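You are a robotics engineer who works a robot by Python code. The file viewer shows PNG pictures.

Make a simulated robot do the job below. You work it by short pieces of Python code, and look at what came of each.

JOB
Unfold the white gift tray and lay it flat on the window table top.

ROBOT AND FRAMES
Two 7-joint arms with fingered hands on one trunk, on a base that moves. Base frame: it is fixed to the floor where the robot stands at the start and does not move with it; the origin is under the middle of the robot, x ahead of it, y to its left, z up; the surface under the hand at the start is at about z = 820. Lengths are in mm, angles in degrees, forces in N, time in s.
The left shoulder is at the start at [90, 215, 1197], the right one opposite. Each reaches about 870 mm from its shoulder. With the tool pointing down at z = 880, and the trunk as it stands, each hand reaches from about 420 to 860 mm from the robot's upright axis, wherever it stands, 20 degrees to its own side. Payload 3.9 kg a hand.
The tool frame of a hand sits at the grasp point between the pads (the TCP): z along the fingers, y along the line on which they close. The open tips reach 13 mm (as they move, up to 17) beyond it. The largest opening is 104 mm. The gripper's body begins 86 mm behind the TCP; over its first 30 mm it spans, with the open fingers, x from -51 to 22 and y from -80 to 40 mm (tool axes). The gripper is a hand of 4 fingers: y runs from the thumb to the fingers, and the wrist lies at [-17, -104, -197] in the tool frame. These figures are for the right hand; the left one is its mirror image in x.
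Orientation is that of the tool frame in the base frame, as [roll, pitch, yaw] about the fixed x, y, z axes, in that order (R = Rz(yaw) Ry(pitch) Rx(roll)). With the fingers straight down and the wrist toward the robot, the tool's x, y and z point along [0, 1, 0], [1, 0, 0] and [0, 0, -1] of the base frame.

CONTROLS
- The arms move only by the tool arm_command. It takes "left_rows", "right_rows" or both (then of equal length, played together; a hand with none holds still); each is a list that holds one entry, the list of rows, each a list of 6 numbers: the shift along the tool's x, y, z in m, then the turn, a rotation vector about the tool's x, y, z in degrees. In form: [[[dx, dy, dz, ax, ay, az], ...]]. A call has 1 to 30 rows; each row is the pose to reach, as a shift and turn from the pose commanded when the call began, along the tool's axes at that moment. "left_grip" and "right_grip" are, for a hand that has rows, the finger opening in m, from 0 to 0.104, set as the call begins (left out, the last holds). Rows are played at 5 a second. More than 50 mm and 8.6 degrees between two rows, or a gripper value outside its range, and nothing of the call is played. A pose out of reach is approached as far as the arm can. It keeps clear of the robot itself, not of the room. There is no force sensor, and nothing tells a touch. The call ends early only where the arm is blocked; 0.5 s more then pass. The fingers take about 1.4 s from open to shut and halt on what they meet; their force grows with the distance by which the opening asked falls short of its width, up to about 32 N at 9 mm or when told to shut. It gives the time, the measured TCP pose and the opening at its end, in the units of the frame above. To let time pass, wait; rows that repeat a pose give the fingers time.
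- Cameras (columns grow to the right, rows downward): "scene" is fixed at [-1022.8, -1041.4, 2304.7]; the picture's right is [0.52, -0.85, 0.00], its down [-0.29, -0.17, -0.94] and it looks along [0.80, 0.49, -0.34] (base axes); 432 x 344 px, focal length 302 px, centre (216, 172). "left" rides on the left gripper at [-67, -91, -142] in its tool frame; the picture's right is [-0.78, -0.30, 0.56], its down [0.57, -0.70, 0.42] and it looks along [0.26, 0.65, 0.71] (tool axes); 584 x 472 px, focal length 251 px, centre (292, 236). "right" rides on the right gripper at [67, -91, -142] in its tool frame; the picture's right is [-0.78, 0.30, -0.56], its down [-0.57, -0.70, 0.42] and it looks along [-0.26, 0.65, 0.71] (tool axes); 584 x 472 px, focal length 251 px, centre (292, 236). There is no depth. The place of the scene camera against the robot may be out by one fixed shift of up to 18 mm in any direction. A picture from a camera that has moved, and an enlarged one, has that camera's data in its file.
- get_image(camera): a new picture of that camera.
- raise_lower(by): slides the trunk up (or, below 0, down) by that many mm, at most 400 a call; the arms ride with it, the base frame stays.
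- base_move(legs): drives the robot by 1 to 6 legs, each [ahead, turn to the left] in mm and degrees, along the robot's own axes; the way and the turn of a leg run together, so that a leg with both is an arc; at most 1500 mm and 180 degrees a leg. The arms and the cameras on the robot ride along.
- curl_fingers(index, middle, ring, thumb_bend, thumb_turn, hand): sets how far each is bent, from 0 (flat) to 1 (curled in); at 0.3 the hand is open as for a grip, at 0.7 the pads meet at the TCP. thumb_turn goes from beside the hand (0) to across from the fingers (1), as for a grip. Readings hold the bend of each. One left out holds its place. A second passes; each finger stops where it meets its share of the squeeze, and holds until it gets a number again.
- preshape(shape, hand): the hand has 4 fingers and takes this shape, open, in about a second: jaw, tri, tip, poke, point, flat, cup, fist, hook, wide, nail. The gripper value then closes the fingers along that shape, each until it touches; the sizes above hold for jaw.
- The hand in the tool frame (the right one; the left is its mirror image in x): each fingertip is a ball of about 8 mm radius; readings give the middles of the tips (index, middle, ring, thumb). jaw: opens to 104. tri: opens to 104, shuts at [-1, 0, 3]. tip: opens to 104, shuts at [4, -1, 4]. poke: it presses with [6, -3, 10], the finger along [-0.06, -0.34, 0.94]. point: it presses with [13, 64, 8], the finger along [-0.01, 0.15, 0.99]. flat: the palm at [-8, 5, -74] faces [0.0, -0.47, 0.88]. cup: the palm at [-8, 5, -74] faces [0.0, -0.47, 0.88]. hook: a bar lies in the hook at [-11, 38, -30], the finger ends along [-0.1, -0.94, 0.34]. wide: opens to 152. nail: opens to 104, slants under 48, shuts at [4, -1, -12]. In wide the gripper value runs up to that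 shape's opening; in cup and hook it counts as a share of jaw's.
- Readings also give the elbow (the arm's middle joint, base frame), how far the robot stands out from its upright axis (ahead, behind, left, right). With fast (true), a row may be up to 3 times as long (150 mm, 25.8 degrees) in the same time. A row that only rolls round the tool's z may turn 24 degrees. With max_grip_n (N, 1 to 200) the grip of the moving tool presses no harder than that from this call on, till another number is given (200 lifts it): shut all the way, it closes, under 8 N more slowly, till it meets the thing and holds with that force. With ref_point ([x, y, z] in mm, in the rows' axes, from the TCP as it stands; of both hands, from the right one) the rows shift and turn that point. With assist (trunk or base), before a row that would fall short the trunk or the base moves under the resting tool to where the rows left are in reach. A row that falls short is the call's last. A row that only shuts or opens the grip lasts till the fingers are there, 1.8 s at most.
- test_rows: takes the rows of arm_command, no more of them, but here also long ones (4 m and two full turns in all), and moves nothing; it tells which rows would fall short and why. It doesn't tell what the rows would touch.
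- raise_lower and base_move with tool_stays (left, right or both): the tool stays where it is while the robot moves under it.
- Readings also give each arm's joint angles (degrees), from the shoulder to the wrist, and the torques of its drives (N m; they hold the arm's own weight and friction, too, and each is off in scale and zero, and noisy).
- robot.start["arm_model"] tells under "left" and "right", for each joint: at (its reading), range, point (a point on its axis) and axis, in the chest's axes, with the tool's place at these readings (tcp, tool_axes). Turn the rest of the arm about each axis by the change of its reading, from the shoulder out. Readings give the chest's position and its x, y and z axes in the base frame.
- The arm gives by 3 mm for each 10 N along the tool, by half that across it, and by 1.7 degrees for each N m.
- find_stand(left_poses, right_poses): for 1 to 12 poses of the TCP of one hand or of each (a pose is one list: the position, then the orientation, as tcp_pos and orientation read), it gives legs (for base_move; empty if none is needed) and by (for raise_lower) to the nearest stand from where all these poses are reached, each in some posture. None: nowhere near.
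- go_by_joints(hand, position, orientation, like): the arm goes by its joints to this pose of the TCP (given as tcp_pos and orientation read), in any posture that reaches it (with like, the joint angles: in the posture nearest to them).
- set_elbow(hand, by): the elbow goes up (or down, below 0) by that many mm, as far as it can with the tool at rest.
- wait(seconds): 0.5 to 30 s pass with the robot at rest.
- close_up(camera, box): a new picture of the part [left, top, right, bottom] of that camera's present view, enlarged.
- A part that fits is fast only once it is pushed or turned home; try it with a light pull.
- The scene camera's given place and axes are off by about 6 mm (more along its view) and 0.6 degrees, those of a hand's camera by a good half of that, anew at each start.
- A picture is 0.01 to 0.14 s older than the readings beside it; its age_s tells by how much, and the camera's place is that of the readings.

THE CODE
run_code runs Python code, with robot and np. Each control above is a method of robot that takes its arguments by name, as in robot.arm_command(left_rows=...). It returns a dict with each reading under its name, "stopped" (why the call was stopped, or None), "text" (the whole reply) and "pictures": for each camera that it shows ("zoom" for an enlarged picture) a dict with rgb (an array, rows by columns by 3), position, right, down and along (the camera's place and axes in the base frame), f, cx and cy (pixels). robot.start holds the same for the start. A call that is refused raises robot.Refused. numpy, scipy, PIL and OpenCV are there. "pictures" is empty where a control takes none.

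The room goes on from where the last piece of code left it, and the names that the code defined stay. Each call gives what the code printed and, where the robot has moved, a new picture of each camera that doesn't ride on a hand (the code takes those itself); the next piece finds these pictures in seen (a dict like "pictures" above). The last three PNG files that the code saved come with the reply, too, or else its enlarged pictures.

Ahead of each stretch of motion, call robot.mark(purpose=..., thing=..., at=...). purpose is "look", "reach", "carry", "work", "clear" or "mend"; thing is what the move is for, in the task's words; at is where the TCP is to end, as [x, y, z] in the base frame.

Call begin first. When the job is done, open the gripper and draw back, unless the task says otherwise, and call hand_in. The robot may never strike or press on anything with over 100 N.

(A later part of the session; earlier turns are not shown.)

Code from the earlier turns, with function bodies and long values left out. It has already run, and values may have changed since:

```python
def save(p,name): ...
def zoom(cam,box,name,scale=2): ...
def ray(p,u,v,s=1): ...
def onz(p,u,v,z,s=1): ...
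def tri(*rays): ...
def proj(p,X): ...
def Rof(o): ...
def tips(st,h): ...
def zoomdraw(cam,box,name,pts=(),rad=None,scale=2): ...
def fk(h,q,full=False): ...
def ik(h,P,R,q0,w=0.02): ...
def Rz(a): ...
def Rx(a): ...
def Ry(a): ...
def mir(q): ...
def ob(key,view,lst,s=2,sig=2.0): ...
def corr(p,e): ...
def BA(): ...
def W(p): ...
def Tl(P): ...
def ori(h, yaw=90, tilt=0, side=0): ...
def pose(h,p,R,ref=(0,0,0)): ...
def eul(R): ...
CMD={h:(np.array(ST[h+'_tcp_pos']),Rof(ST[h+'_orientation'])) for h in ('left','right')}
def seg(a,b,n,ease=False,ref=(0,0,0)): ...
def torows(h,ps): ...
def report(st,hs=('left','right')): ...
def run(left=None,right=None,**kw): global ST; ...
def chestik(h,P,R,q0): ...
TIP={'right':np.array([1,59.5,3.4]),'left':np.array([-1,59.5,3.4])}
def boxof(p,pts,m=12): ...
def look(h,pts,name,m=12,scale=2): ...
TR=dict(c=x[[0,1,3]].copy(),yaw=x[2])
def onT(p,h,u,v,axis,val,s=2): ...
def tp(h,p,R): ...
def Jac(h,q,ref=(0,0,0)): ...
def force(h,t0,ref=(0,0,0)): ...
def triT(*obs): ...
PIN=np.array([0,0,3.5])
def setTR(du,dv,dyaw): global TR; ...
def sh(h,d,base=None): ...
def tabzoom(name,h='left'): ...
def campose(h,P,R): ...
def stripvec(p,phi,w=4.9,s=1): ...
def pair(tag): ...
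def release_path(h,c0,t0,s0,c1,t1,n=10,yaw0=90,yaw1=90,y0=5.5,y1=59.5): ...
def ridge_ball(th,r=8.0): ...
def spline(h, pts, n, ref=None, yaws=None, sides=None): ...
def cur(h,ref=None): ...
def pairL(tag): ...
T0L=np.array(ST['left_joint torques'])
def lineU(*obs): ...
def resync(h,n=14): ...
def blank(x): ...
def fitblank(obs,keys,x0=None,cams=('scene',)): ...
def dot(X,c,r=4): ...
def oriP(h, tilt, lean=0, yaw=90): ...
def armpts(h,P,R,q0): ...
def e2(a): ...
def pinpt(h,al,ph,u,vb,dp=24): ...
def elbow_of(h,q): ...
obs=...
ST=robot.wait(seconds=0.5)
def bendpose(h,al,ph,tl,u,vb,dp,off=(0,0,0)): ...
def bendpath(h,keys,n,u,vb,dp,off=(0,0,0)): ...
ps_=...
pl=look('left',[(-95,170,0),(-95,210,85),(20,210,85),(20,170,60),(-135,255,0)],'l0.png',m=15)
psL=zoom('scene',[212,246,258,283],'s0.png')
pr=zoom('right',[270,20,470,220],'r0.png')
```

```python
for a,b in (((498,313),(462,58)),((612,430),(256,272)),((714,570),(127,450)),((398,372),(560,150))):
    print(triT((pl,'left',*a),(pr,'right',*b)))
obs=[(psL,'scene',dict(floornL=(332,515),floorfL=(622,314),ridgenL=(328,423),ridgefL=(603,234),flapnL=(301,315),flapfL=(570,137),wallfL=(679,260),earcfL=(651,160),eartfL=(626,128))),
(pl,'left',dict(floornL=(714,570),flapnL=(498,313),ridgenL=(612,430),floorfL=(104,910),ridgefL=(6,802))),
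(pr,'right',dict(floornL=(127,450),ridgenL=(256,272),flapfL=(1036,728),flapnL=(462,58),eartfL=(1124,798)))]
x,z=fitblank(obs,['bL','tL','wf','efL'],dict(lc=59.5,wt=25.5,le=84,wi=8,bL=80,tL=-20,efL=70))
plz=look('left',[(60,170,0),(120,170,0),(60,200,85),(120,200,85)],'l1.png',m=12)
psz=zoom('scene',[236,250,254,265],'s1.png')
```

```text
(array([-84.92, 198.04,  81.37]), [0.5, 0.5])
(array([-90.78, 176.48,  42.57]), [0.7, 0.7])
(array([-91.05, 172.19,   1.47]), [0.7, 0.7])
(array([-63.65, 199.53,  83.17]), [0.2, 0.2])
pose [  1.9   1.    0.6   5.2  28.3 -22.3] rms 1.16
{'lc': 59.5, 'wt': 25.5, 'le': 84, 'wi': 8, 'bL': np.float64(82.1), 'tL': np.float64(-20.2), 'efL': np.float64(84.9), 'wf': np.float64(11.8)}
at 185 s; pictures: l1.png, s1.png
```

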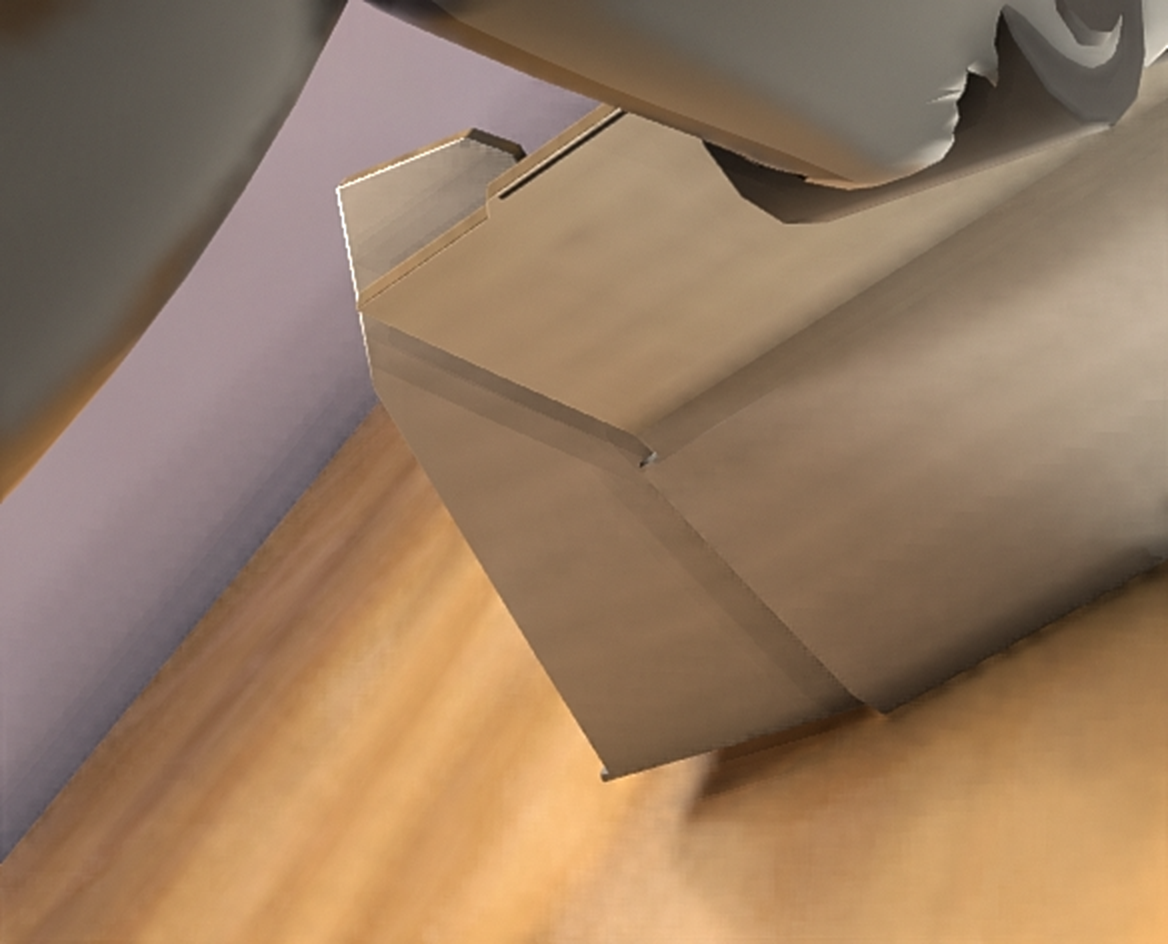

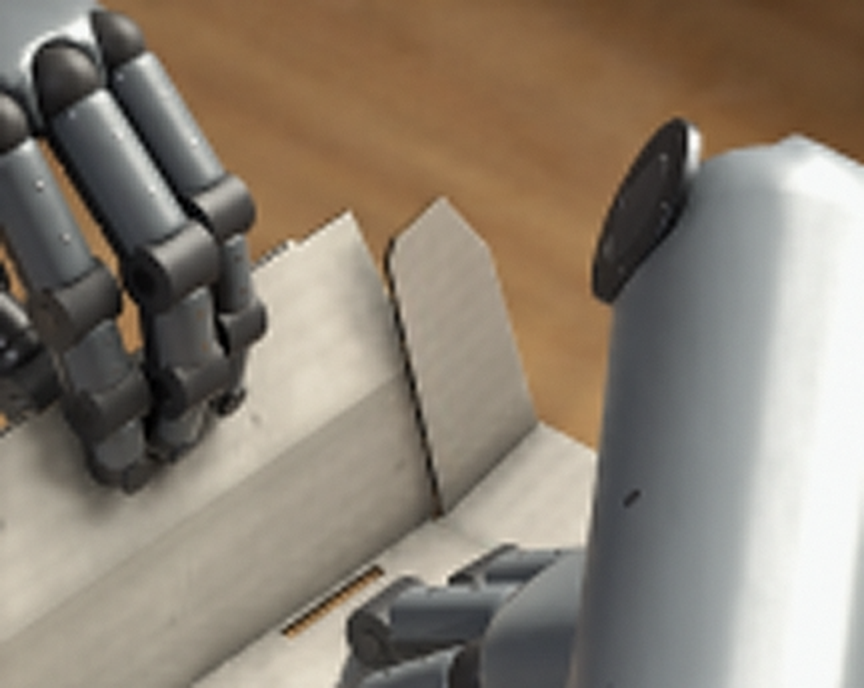

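```python
c0=cur('left',PIN); print(c0)
tgt=pose('left',c0+[0,2.5,-5.5],oriP('left',-46),PIN)
robot.mark(purpose='work',thing='ridge creases of the left flap of the white gift tray',at=tgt[0].round().tolist())
run(left=seg(CMD['left'],tgt,3,ref=PIN)+[tgt])
pl=look('left',[(-95,170,0),(-95,210,85),(20,210,85),(20,170,60),(-135,255,0)],'l0.png',m=15)
psL=zoom('scene',[195,225,265,283],'s0.png')
pr=zoom('right',[270,20,470,220],'r0.png')
```

```text
[ -9.   190.16  65.9 ]
t 186.0 stopped None
["left joints allow a turn about the tool's z of: [110.0, -40.0]"]
left tcp [ -8.8 194.4  68.8] dev [ 0.2 -0.8  5.9] rot [-0.1 -0.4 -0.1] w 0.1 bend [0.71, 0.71, 0.7, 0.72, 1.0] q [ 33.  29. -22.  78. 117. -67. -77.]
   tips [[-15.5, 186.8, 69.9], [2.1, 188.6, 71.1], [21.6, 188.8, 72.7], [-9.3, 197.6, 63.0]]
right tcp [-10.1  28.4   1.8] dev [ 0.9  4.4 12.8] rot [ 3.7 -1.2 -0.1] w 150.7 bend [0.14, 0.15, 0.13, 0.0, 0.96] q [ 38.  40. -34.  87.  82. -78. -58.]
   tips [[-24.6, 111.5, 11.0], [0.9, 113.5, 10.6], [26.9, 112.2, 15.2], [-10.9, -52.7, 20.5]]
at 186 s; pictures: scene, l0.png, s0.png, r0.png
```

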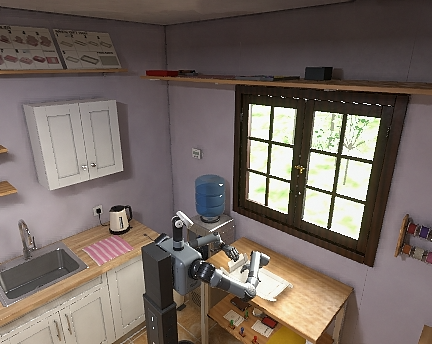

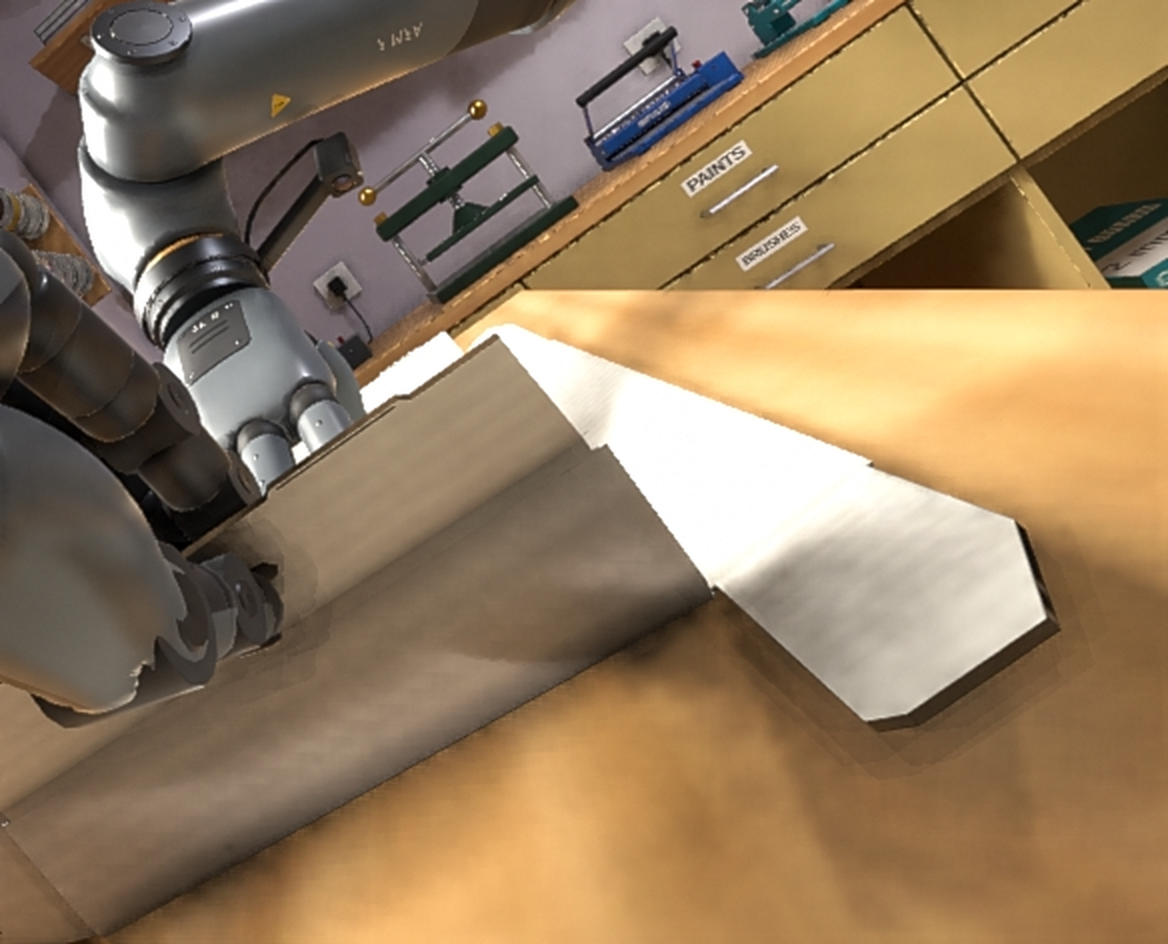

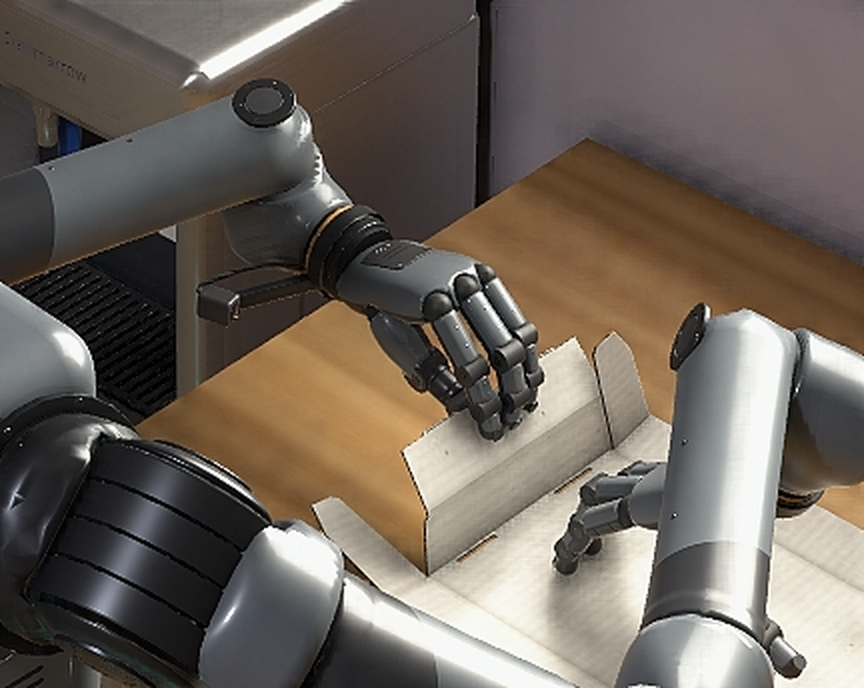

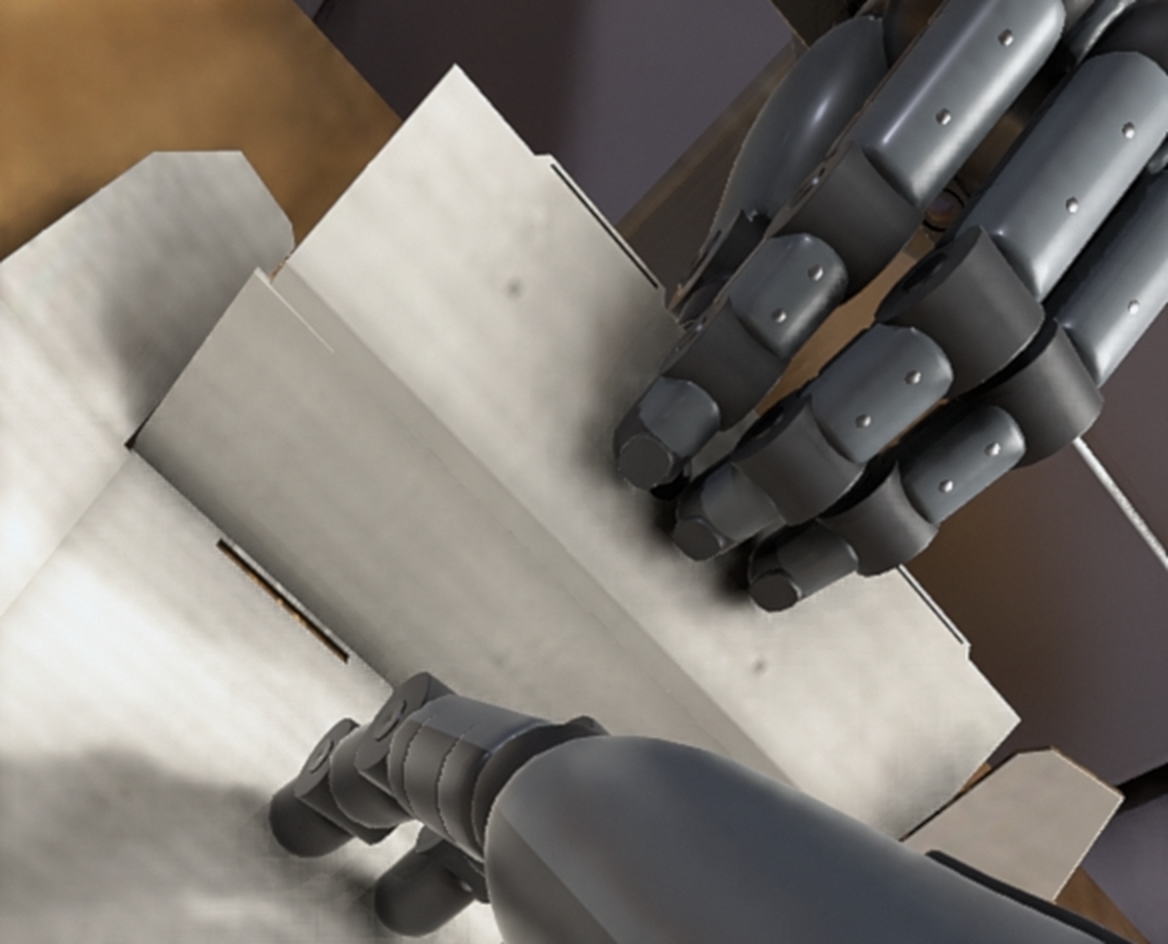

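```python
Q=[triT((pl,'left',*a),(pr,'right',*b))[0] for a,b in (((497,335),(456,65)),((607,445),(259,268)),((714,588),(129,445)),((397,396),(551,155)))]
print(np.round(Q,1))
ang=lambda a,b: np.degrees(np.arctan2(a[2]-b[2],abs(a[1])-abs(b[1])))
print('wall',ang(Q[1],Q[2]),'flap',ang(Q[0],Q[1]))
obs=[(pl,'left',dict(floornL=(714,588),flapnL=(497,335),ridgenL=(607,445),floorfL=(96,936),ridgefL=(4,820))),
(pr,'right',dict(floornL=(129,445),ridgenL=(259,268),flapfL=(1020,719),flapnL=(456,65),eartfL=(1122,795)))]
x,z=fitblank(obs,['bL','tL','efL'],dict(lc=59.5,wt=25.5,le=84,wi=8,bL=80,tL=-20,efL=70,wf=12))
plz=look('left',[(-92,172,38),(-84,184,52)],'l1.png',m=6)
prz=look('right',[(-92,172,38),(-84,184,52)],'r1.png',m=8)
print(ST['left_joint torques'],T0L)
```

```text
[[-84.1 199.1  79.5]
 [-90.1 175.4  43.4]
 [-90.6 171.3   2.4]
 [-62.9 202.3  81. ]]
wall 84.22429915862654 flap 56.77714148963178
pose [ 3.6  2.   0.8 -0.  -0.  -0. ] rms 0.64
{'lc': 59.5, 'wt': 25.5, 'le': 84, 'wi': 8, 'bL': np.float64(86.8), 'tL': np.float64(-33.0), 'efL': np.float64(83.9), 'wf': 12}
[14.36, 1.41, 2.88, 4.33, 0.21, 0.2, -0.09] [17.57  2.15  6.78  4.6  -0.35  0.63 -0.27]
at 186 s; pictures: l1.png, r1.png
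```

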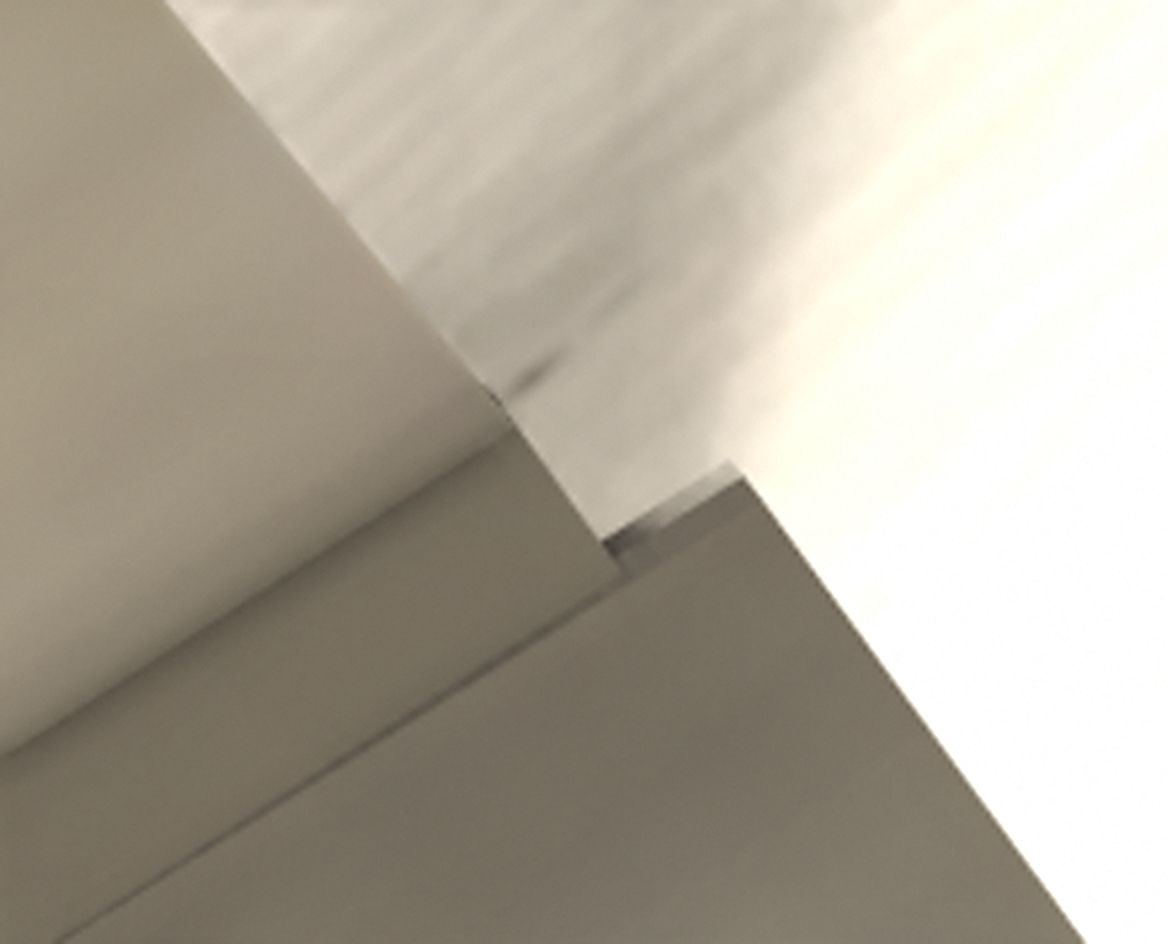

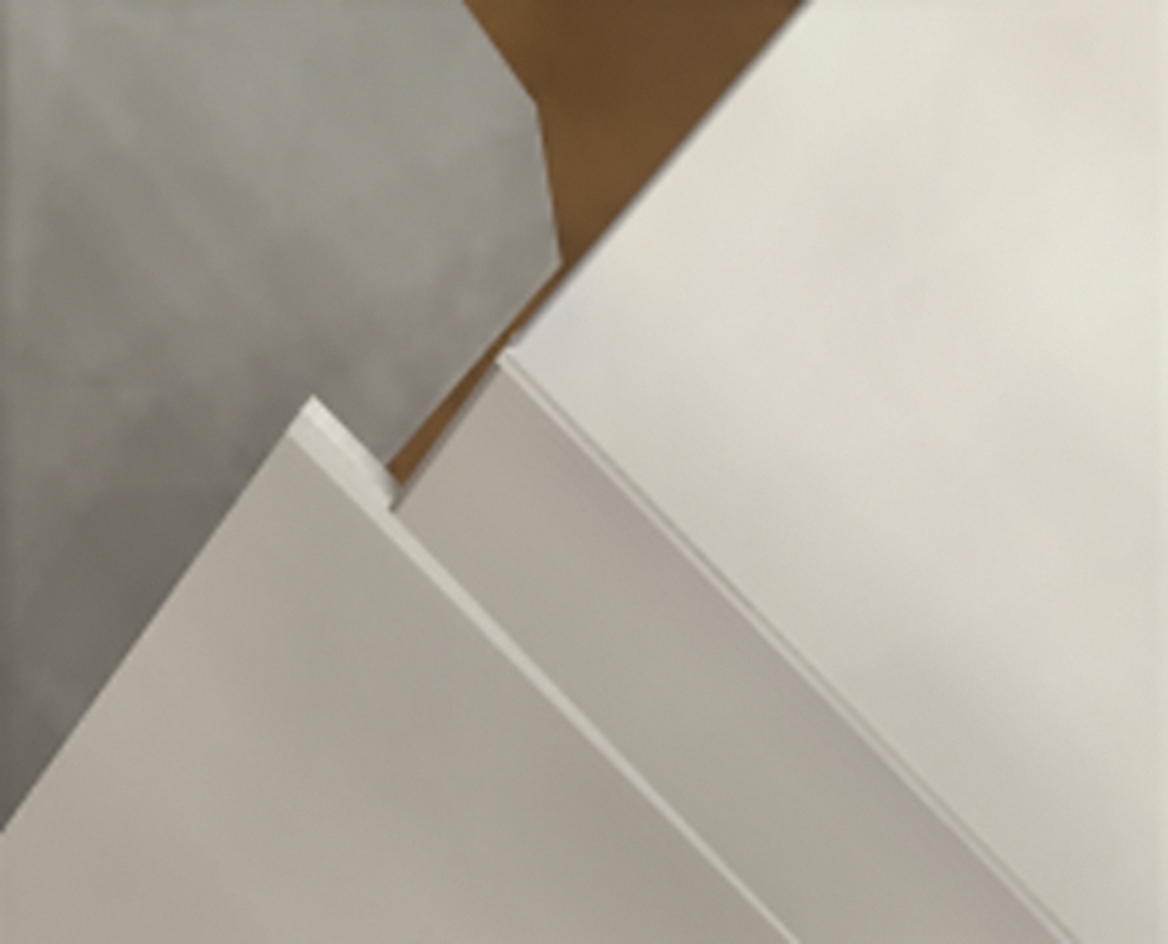

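```python
tgt=pose('left',(-9,188.2,64.6),oriP('left',-48),PIN)
robot.mark(purpose='work',thing='ridge creases of the left flap of the white gift tray',at=tgt[0].round().tolist())
run(left=seg(CMD['left'],tgt,2,ref=PIN)+[tgt])
pl=look('left',[(-95,170,0),(-95,210,85),(20,210,85),(20,170,60),(-135,255,0)],'l0.png',m=15)
pr=zoom('right',[270,20,470,220],'r0.png')
c0=cur('left'); print(c0)
pts=[[*c0,-48],[12,158,92,-32],[52,168,66,-12],[85,176,48,2],[92,194,34,8],[92,208,19,8],[92,214,3,8]]
sw=[CMD['left']]+spline('left',pts,19,yaws=[90,89,86,82,80,80,80],sides=[0,0,-1,-3,-5,-7,-7])
print(robot.test_rows(left_rows=torows('left',sw))['text'][:80])
print([Tl(p[0]+p[1]@[17,-104,-197]).round().tolist() for p in sw[::3]])
```

```text
t 187.0 stopped None
["left joints allow a turn about the tool's z of: [110.0, -40.0]"]
left tcp [ -8.6 190.9  67.9] dev [0.4 0.1 0.9] rot [-0.1 -0.2 -0.1] w 0.1 bend [0.71, 0.71, 0.71, 0.72, 1.0] q [ 33.  28. -21.  77. 118. -68. -79.]
   tips [[-15.3, 185.2, 69.9], [2.3, 185.2, 70.3], [21.4, 186.5, 72.2], [-8.6, 193.7, 61.1]]
right tcp [-9.9 28.8  1.6] dev [ 1.1  4.8 12.6] rot [ 3.9 -1.   0.1] w 150.8 bend [0.14, 0.16, 0.13, 0.0, 0.96] q [ 38.  40. -34.  87.  82. -78. -58.]
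   tips [[-24.6, 111.8, 11.2], [0.8, 113.9, 10.7], [26.9, 112.6, 15.2], [-10.3, -52.4, 20.0]]
[-10.   148.46 108.88]
every row is in reach
left fingertips at the last pose, as now bent (base frame)
[[8.0, 407.0, 121.0], [23.0, 405.0, 168.0], [40.0, 391.0, 203.0], [60.0, 370.0, 228.0], [85.0, 343.0, 249.0], [102.0, 330.0, 255.0], [110.0, 351.0, 231.0]]
at 187 s; pictures: scene, l0.png, r0.png
```

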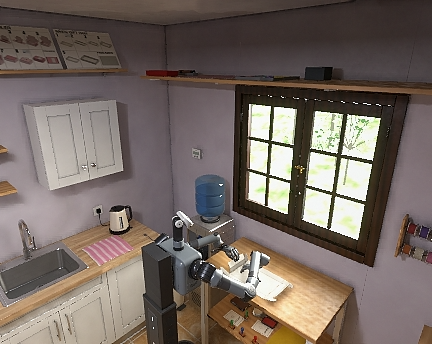

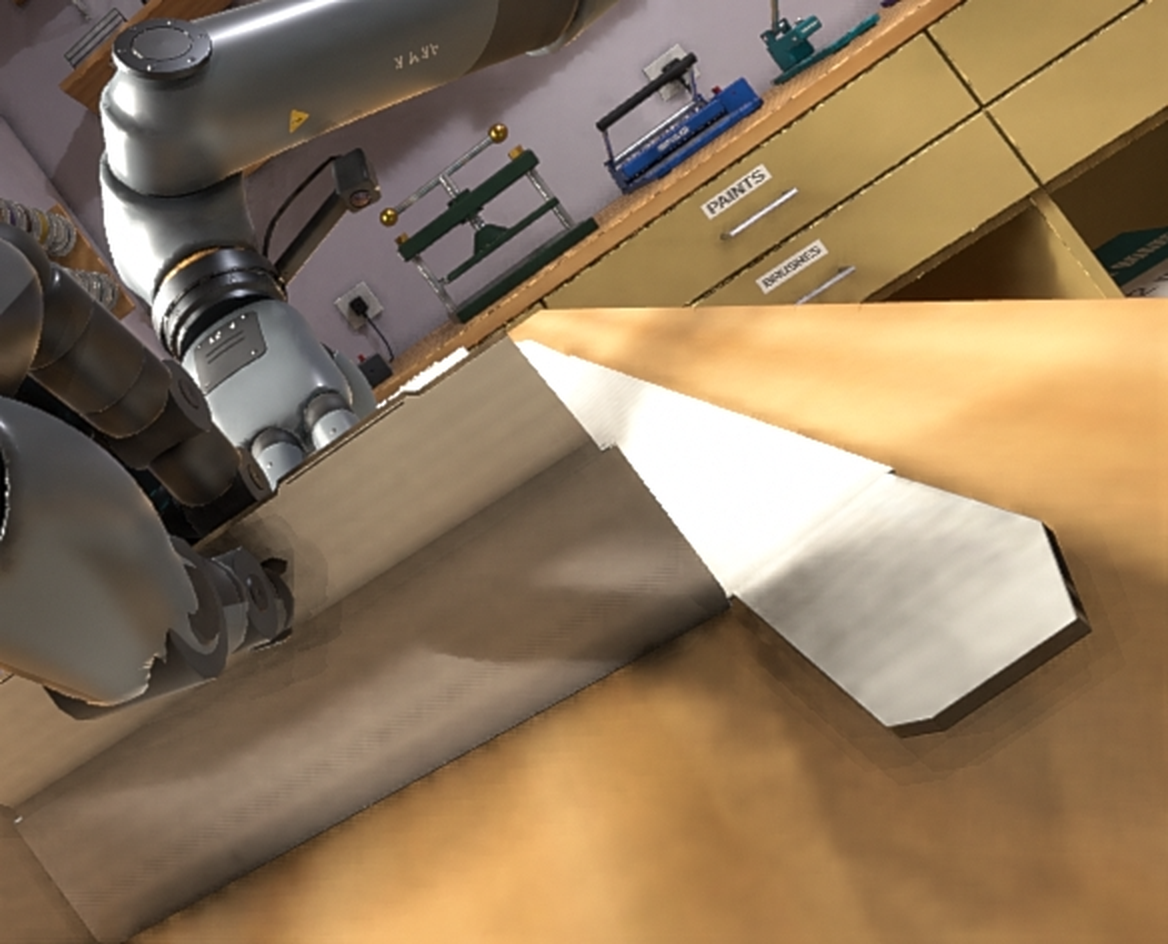

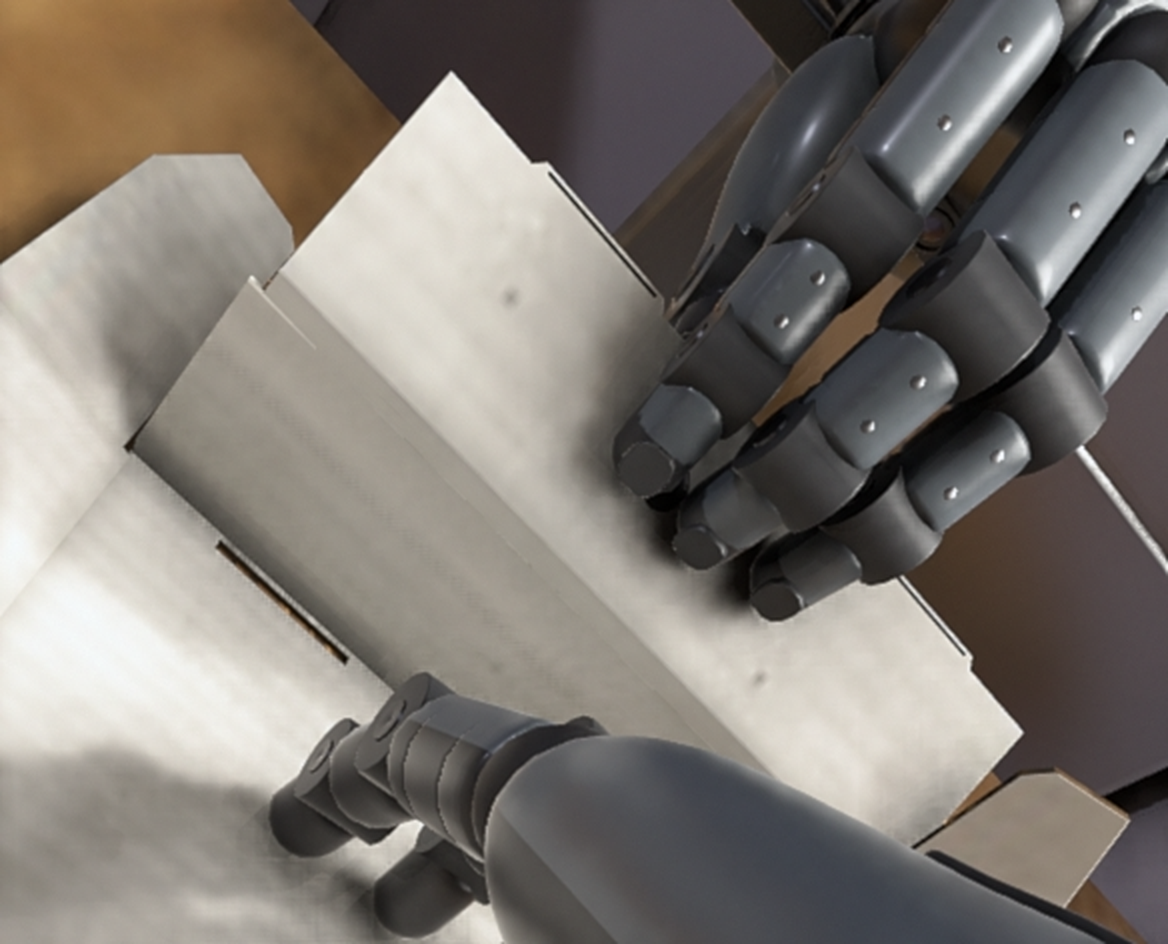

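```python
robot.mark(purpose='work',thing='left end wall and far left ear of the white gift tray',at=sw[-1][0].round().tolist())
run(left=sw,left_grip=0.104)
pl=look('left',[(-135,165,25),(135,165,25),(-135,265,0),(135,265,0),(135,0,0)],'l0.png',m=15)
psL=zoom('scene',[212,246,258,283],'s0.png')
pr=zoom('right',[250,20,490,220],'r0.png')
```

```text
t 193.0 stopped None
["left joints allow a turn about the tool's z of: [0.0, -150.0]"]
left tcp [ 82.5 269.1  23.7] dev [-0.8 -2.8  9.2] rot [-1.4 -0.7 -0.2] w 105.3 bend [0.3, 0.29, 0.3, 0.3, 0.98] q [ 64.  25. -46.  49.  87. -76. -51.]
   tips [[80.2, 209.4, 15.3], [103.5, 212.1, 12.5], [127.0, 216.2, 13.8], [72.2, 328.1, 29.5]]
right tcp [-11.2  30.5   2. ] dev [-0.2  6.5 13. ] rot [ 3.6 -1.1 -0.4] w 150.8 bend [0.14, 0.16, 0.13, 0.0, 0.96] q [ 38.  40. -34.  87.  81. -78. -58.]
   tips [[-25.2, 113.7, 11.1], [0.3, 115.6, 10.6], [26.3, 114.1, 15.2], [-12.3, -50.5, 20.8]]
at 193 s; pictures: scene, l0.png, s0.png, r0.png
```

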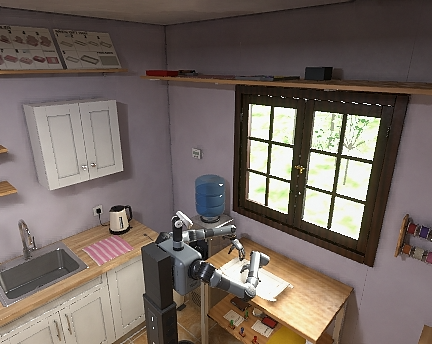

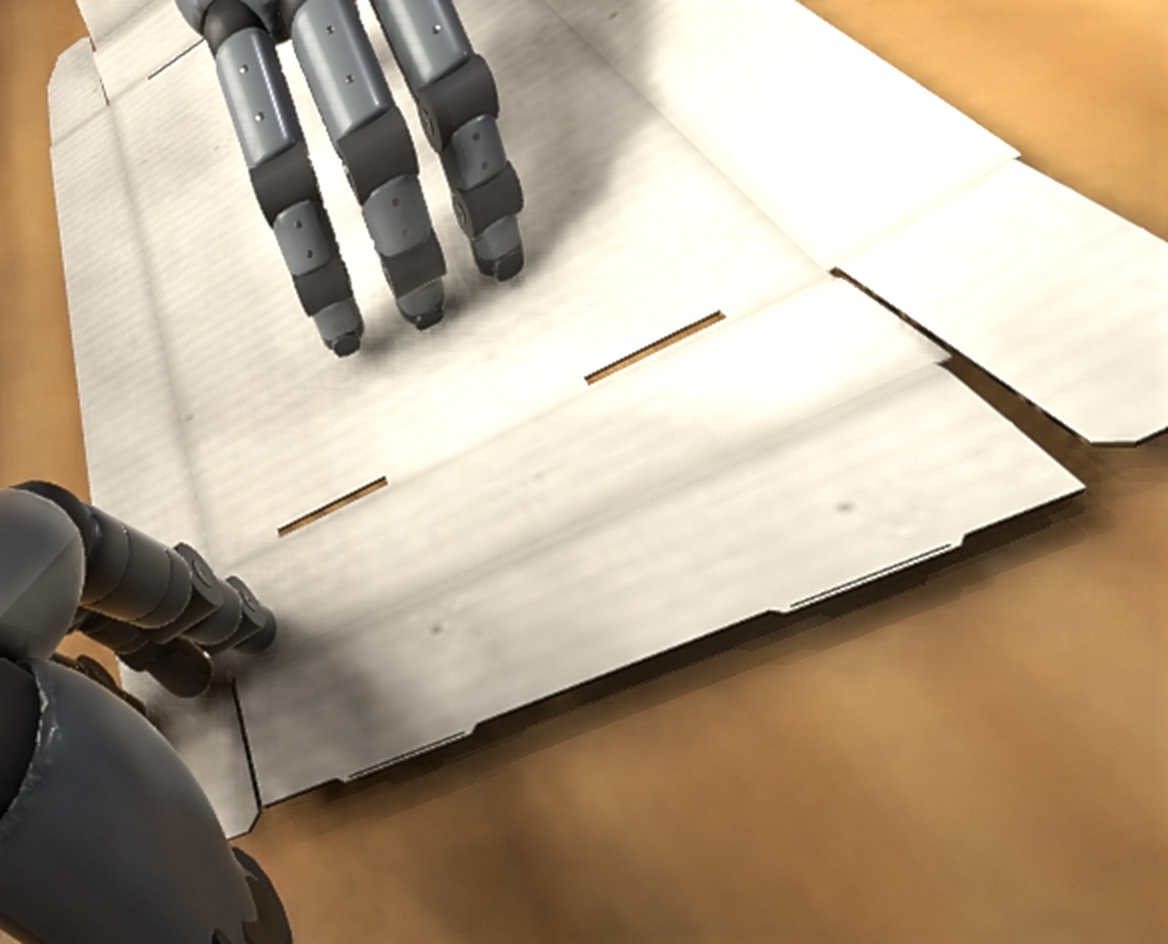

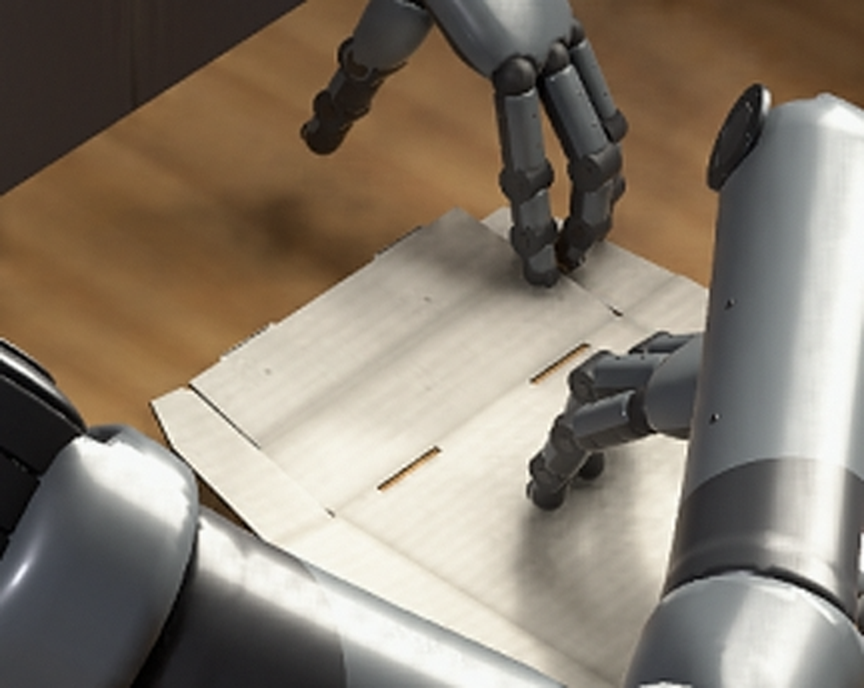

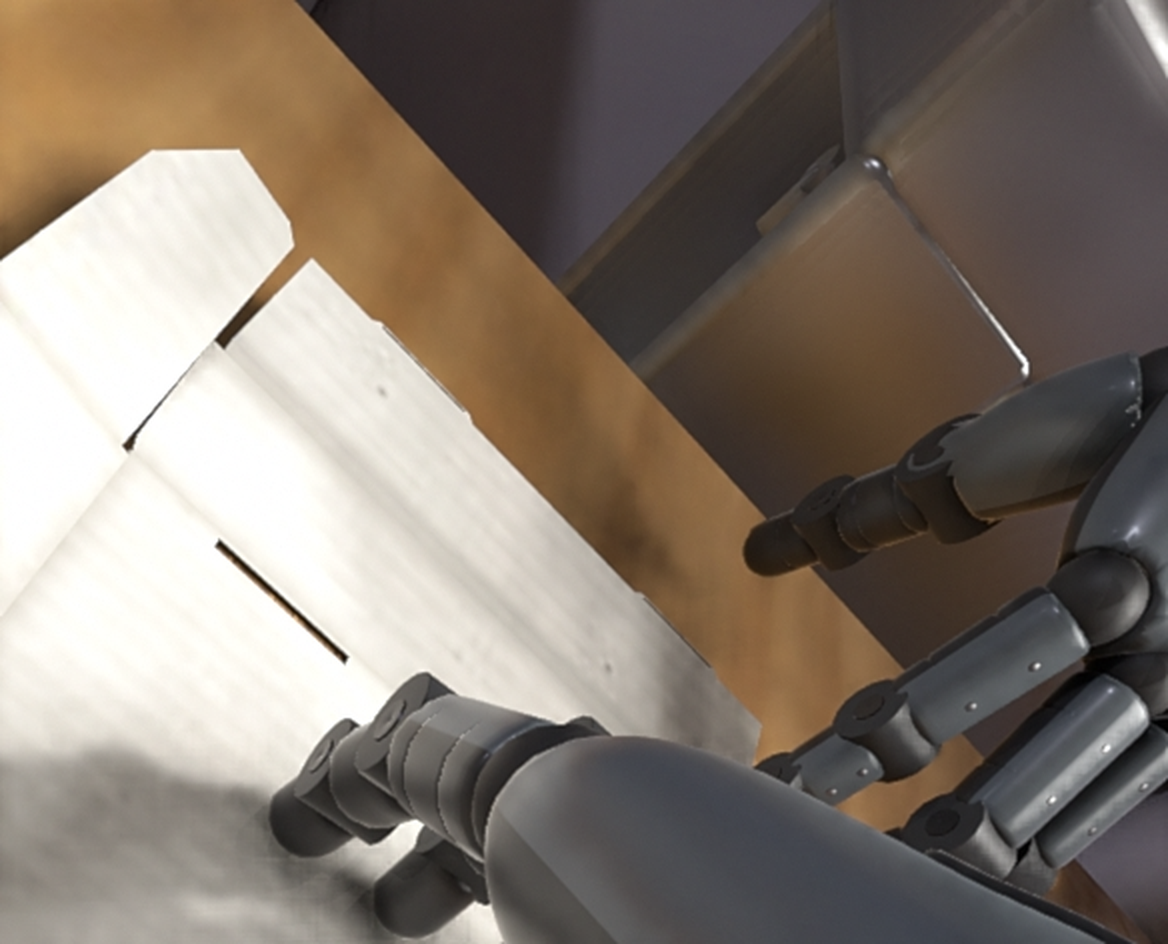

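```python
Q=[triT((pl,'left',*a),(pr,'right',*b)) for a,b in (((1084,488),(312,260)),((948,357),(216,342)),((832,271),(128,447)),((1018,155),(-3,263)),((1135,440),(291,222)),((720,313),(218,543)),((587,380),(346,660)))]
for q in Q: print(q[0].round(1),q[1])
```

```text
[-84.2 259.3  15.6] [0.8, 0.8]
[-89.7 215.7   7.4] [0.8, 0.8]
[-90.2 173.3   0.9] [1.1, 1.1]
[-127.7  174.3   10. ] [1.1, 1.1]
[-92.9 255.9  19.4] [0.9, 0.9]
[-65.  169.7   1.1] [1.2, 1.2]
[-29.2 170.3   1. ] [0.8, 0.8]
at 193 s; pictures: none, as the robot has not moved
```

```python
def oriP(h,tilt,lean=0,yaw=90):
    sg=1 if h=='left' else -1
    return ori(h,yaw,tilt)@Ry(sg*lean)
R=oriP('right',-40,15); print((Rz(-TR['yaw'])@R@np.array([-17,-104,-197])).round())
for u,lean in ((-9,0),(-30,15),(-38,18),(-45,15),(-20,25)):
    q=np.array(ST['right_joint angles']); out=[]
    for al,ph,tl in ((18,73,-28),(55,68,-33),(92,53,-48)):
        R=oriP('right',tl,lean); p=pose('right',pinpt('right',al,ph,u,169.8,25.5),R,PIN)
        q,err=chestik('right',*p,q); out.append((q.round().tolist(),round(err,1),'cam',Tl(p[0]+R@[67,-91,-142]).round().tolist(),'wr',Tl(p[0]+R@[-17,-104,-197]).round().tolist(),'el',elbow_of('right',q).round().tolist()))
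    print(u,lean); [print('   ',o) for o in out]
q=np.array(ST['left_joint angles'])
for v,yw in ((-60,70),(-20,75),(20,80)):
    p=tp('left',(-96,v,4),ori('left',yw,8,4)); qq,err=chestik('left',*p,q); print(v,yw,qq.round(),round(err,1),elbow_of('left',qq).round())
```

```text
[ -35. -205.   82.]
-9 0
    ([55.0, 43.0, -0.0, 20.0, 90.0, -111.0, -108.0], np.float64(25.6), 'cam', [-76.0, -368.0, 127.0], 'wr', [8.0, -405.0, 169.0], 'el', [-289.0, -189.0, 282.0])
    ([55.0, 43.0, 6.0, 20.0, 90.0, -114.0, -105.0], np.float64(22.9), 'cam', [-76.0, -360.0, 134.0], 'wr', [8.0, -401.0, 174.0], 'el', [-288.0, -188.0, 283.0])
    ([51.0, 44.0, -0.0, 21.0, 111.0, -115.0, -102.0], np.float64(38.3), 'cam', [-76.0, -354.0, 96.0], 'wr', [8.0, -404.0, 123.0], 'el', [-299.0, -195.0, 267.0])
-30 15
    ([32.0, 51.0, -2.0, 50.0, 112.0, -98.0, -105.0], np.float64(0.0), 'cam', [-132.0, -357.0, 107.0], 'wr', [-65.0, -404.0, 167.0], 'el', [-370.0, -238.0, 227.0])
    ([32.0, 52.0, -3.0, 52.0, 119.0, -98.0, -102.0], np.float64(0.0), 'cam', [-132.0, -348.0, 116.0], 'wr', [-65.0, -400.0, 171.0], 'el', [-375.0, -242.0, 228.0])
    ([37.0, 47.0, -0.0, 36.0, 125.0, -106.0, -105.0], np.float64(0.0), 'cam', [-132.0, -337.0, 81.0], 'wr', [-65.0, -402.0, 122.0], 'el', [-348.0, -222.0, 229.0])
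-38 18
    ([26.0, 51.0, 2.0, 58.0, 113.0, -96.0, -104.0], np.float64(0.0), 'cam', [-147.0, -355.0, 102.0], 'wr', [-84.0, -403.0, 165.0], 'el', [-395.0, -244.0, 213.0])
    ([25.0, 52.0, 2.0, 59.0, 119.0, -96.0, -102.0], np.float64(0.0), 'cam', [-147.0, -345.0, 111.0], 'wr', [-84.0, -399.0, 170.0], 'el', [-398.0, -247.0, 214.0])
    ([29.0, 47.0, 4.0, 47.0, 126.0, -102.0, -103.0], np.float64(0.0), 'cam', [-147.0, -333.0, 78.0], 'wr', [-84.0, -400.0, 120.0], 'el', [-379.0, -231.0, 208.0])
-45 15
    ([27.0, 52.0, -0.0, 56.0, 114.0, -98.0, -103.0], np.float64(0.0), 'cam', [-147.0, -357.0, 107.0], 'wr', [-80.0, -404.0, 167.0], 'el', [-391.0, -245.0, 218.0])
    ([27.0, 53.0, -0.0, 58.0, 120.0, -98.0, -101.0], np.float64(0.0), 'cam', [-147.0, -348.0, 116.0], 'wr', [-80.0, -400.0, 171.0], 'el', [-395.0, -249.0, 220.0])
    ([30.0, 48.0, 2.0, 45.0, 127.0, -104.0, -103.0], np.float64(0.0), 'cam', [-147.0, -337.0, 81.0], 'wr', [-80.0, -402.0, 122.0], 'el', [-374.0, -232.0, 214.0])
-20 25
    ([24.0, 49.0, 6.0, 60.0, 111.0, -91.0, -108.0], np.float64(0.0), 'cam', [-142.0, -348.0, 90.0], 'wr', [-89.0, -400.0, 159.0], 'el', [-400.0, -239.0, 202.0])
    ([23.0, 49.0, 7.0, 62.0, 116.0, -92.0, -105.0], np.float64(0.0), 'cam', [-142.0, -338.0, 99.0], 'wr', [-89.0, -395.0, 164.0], 'el', [-404.0, -241.0, 201.0])
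    ([26.0, 45.0, 10.0, 51.0, 123.0, -97.0, -105.0], np.float64(0.0), 'cam', [-142.0, -323.0, 68.0], 'wr', [-89.0, -395.0, 116.0], 'el', [-387.0, -225.0, 193.0])
-60 70 [ 49.   6. -61.  88.  39. -72.   8.] 0.0 [-281.  384.  176.]
-20 75 [ 47.  13. -59.  95.  43. -73.   1.] 0.0 [-282.  421.  172.]
20 80 [ 45.  20. -57. 100.  49. -73.  -7.] 0.0 [-284.  457.  174.]
at 193 s; pictures: none, as the robot has not moved
```

```python
tl=tp('left',(91,215,3),ori('left',80,8,8))
L_=seg(CMD['left'],tl,3,ref=TIP['left'])
r1=pose('right',(-10,29,0),ori('right',90,4,-1)); r2=pose('right',(-11,24,32),ori('right',90,2,0))
R_=seg(CMD['right'],r1,2)+seg(r1,r2,2)
robot.mark(purpose='work',thing='left end wall of the white gift tray',at=tl[0].round().tolist())
run(left=L_,right=R_)
pl=look('left',[(-135,165,25),(135,165,25),(-135,265,0),(135,265,0),(135,0,0)],'l0.png',m=15)
psL=zoom('scene',[212,246,300,308],'s0.png')
pr=zoom('right',[250,60,490,260],'r0.png')
```

```text
t 195.0 stopped None
["left joints allow a turn about the tool's z of: [40.0, -170.0]", "right joints allow a turn about the tool's z of: [170.0, -130.0]"]
left tcp [ 81.3 269.6  22.5] dev [-0.1 -3.   7.7] rot [-1.7 -0.3 -0.2] w 105.6 bend [0.32, 0.3, 0.3, 0.3, 0.98] q [ 56.  36. -51.  74.  78. -64. -44.]
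   tips [[79.8, 211.4, 11.5], [103.4, 213.1, 14.3], [125.5, 215.7, 21.6], [71.4, 328.7, 28.1]]
right tcp [-11.6  25.8  33.1] dev [-0.6  1.8  1.1] rot [0.3 0.  0.1] w 150.8 bend [0.14, 0.16, 0.13, 0.0, 0.96] q [ 40.  42. -31.  88.  85. -83. -57.]
   tips [[-25.9, 108.5, 45.2], [-0.5, 110.7, 43.9], [25.7, 109.3, 47.4], [-11.3, -55.8, 49.5]]
at 195 s; pictures: scene, l0.png, s0.png, r0.png
```

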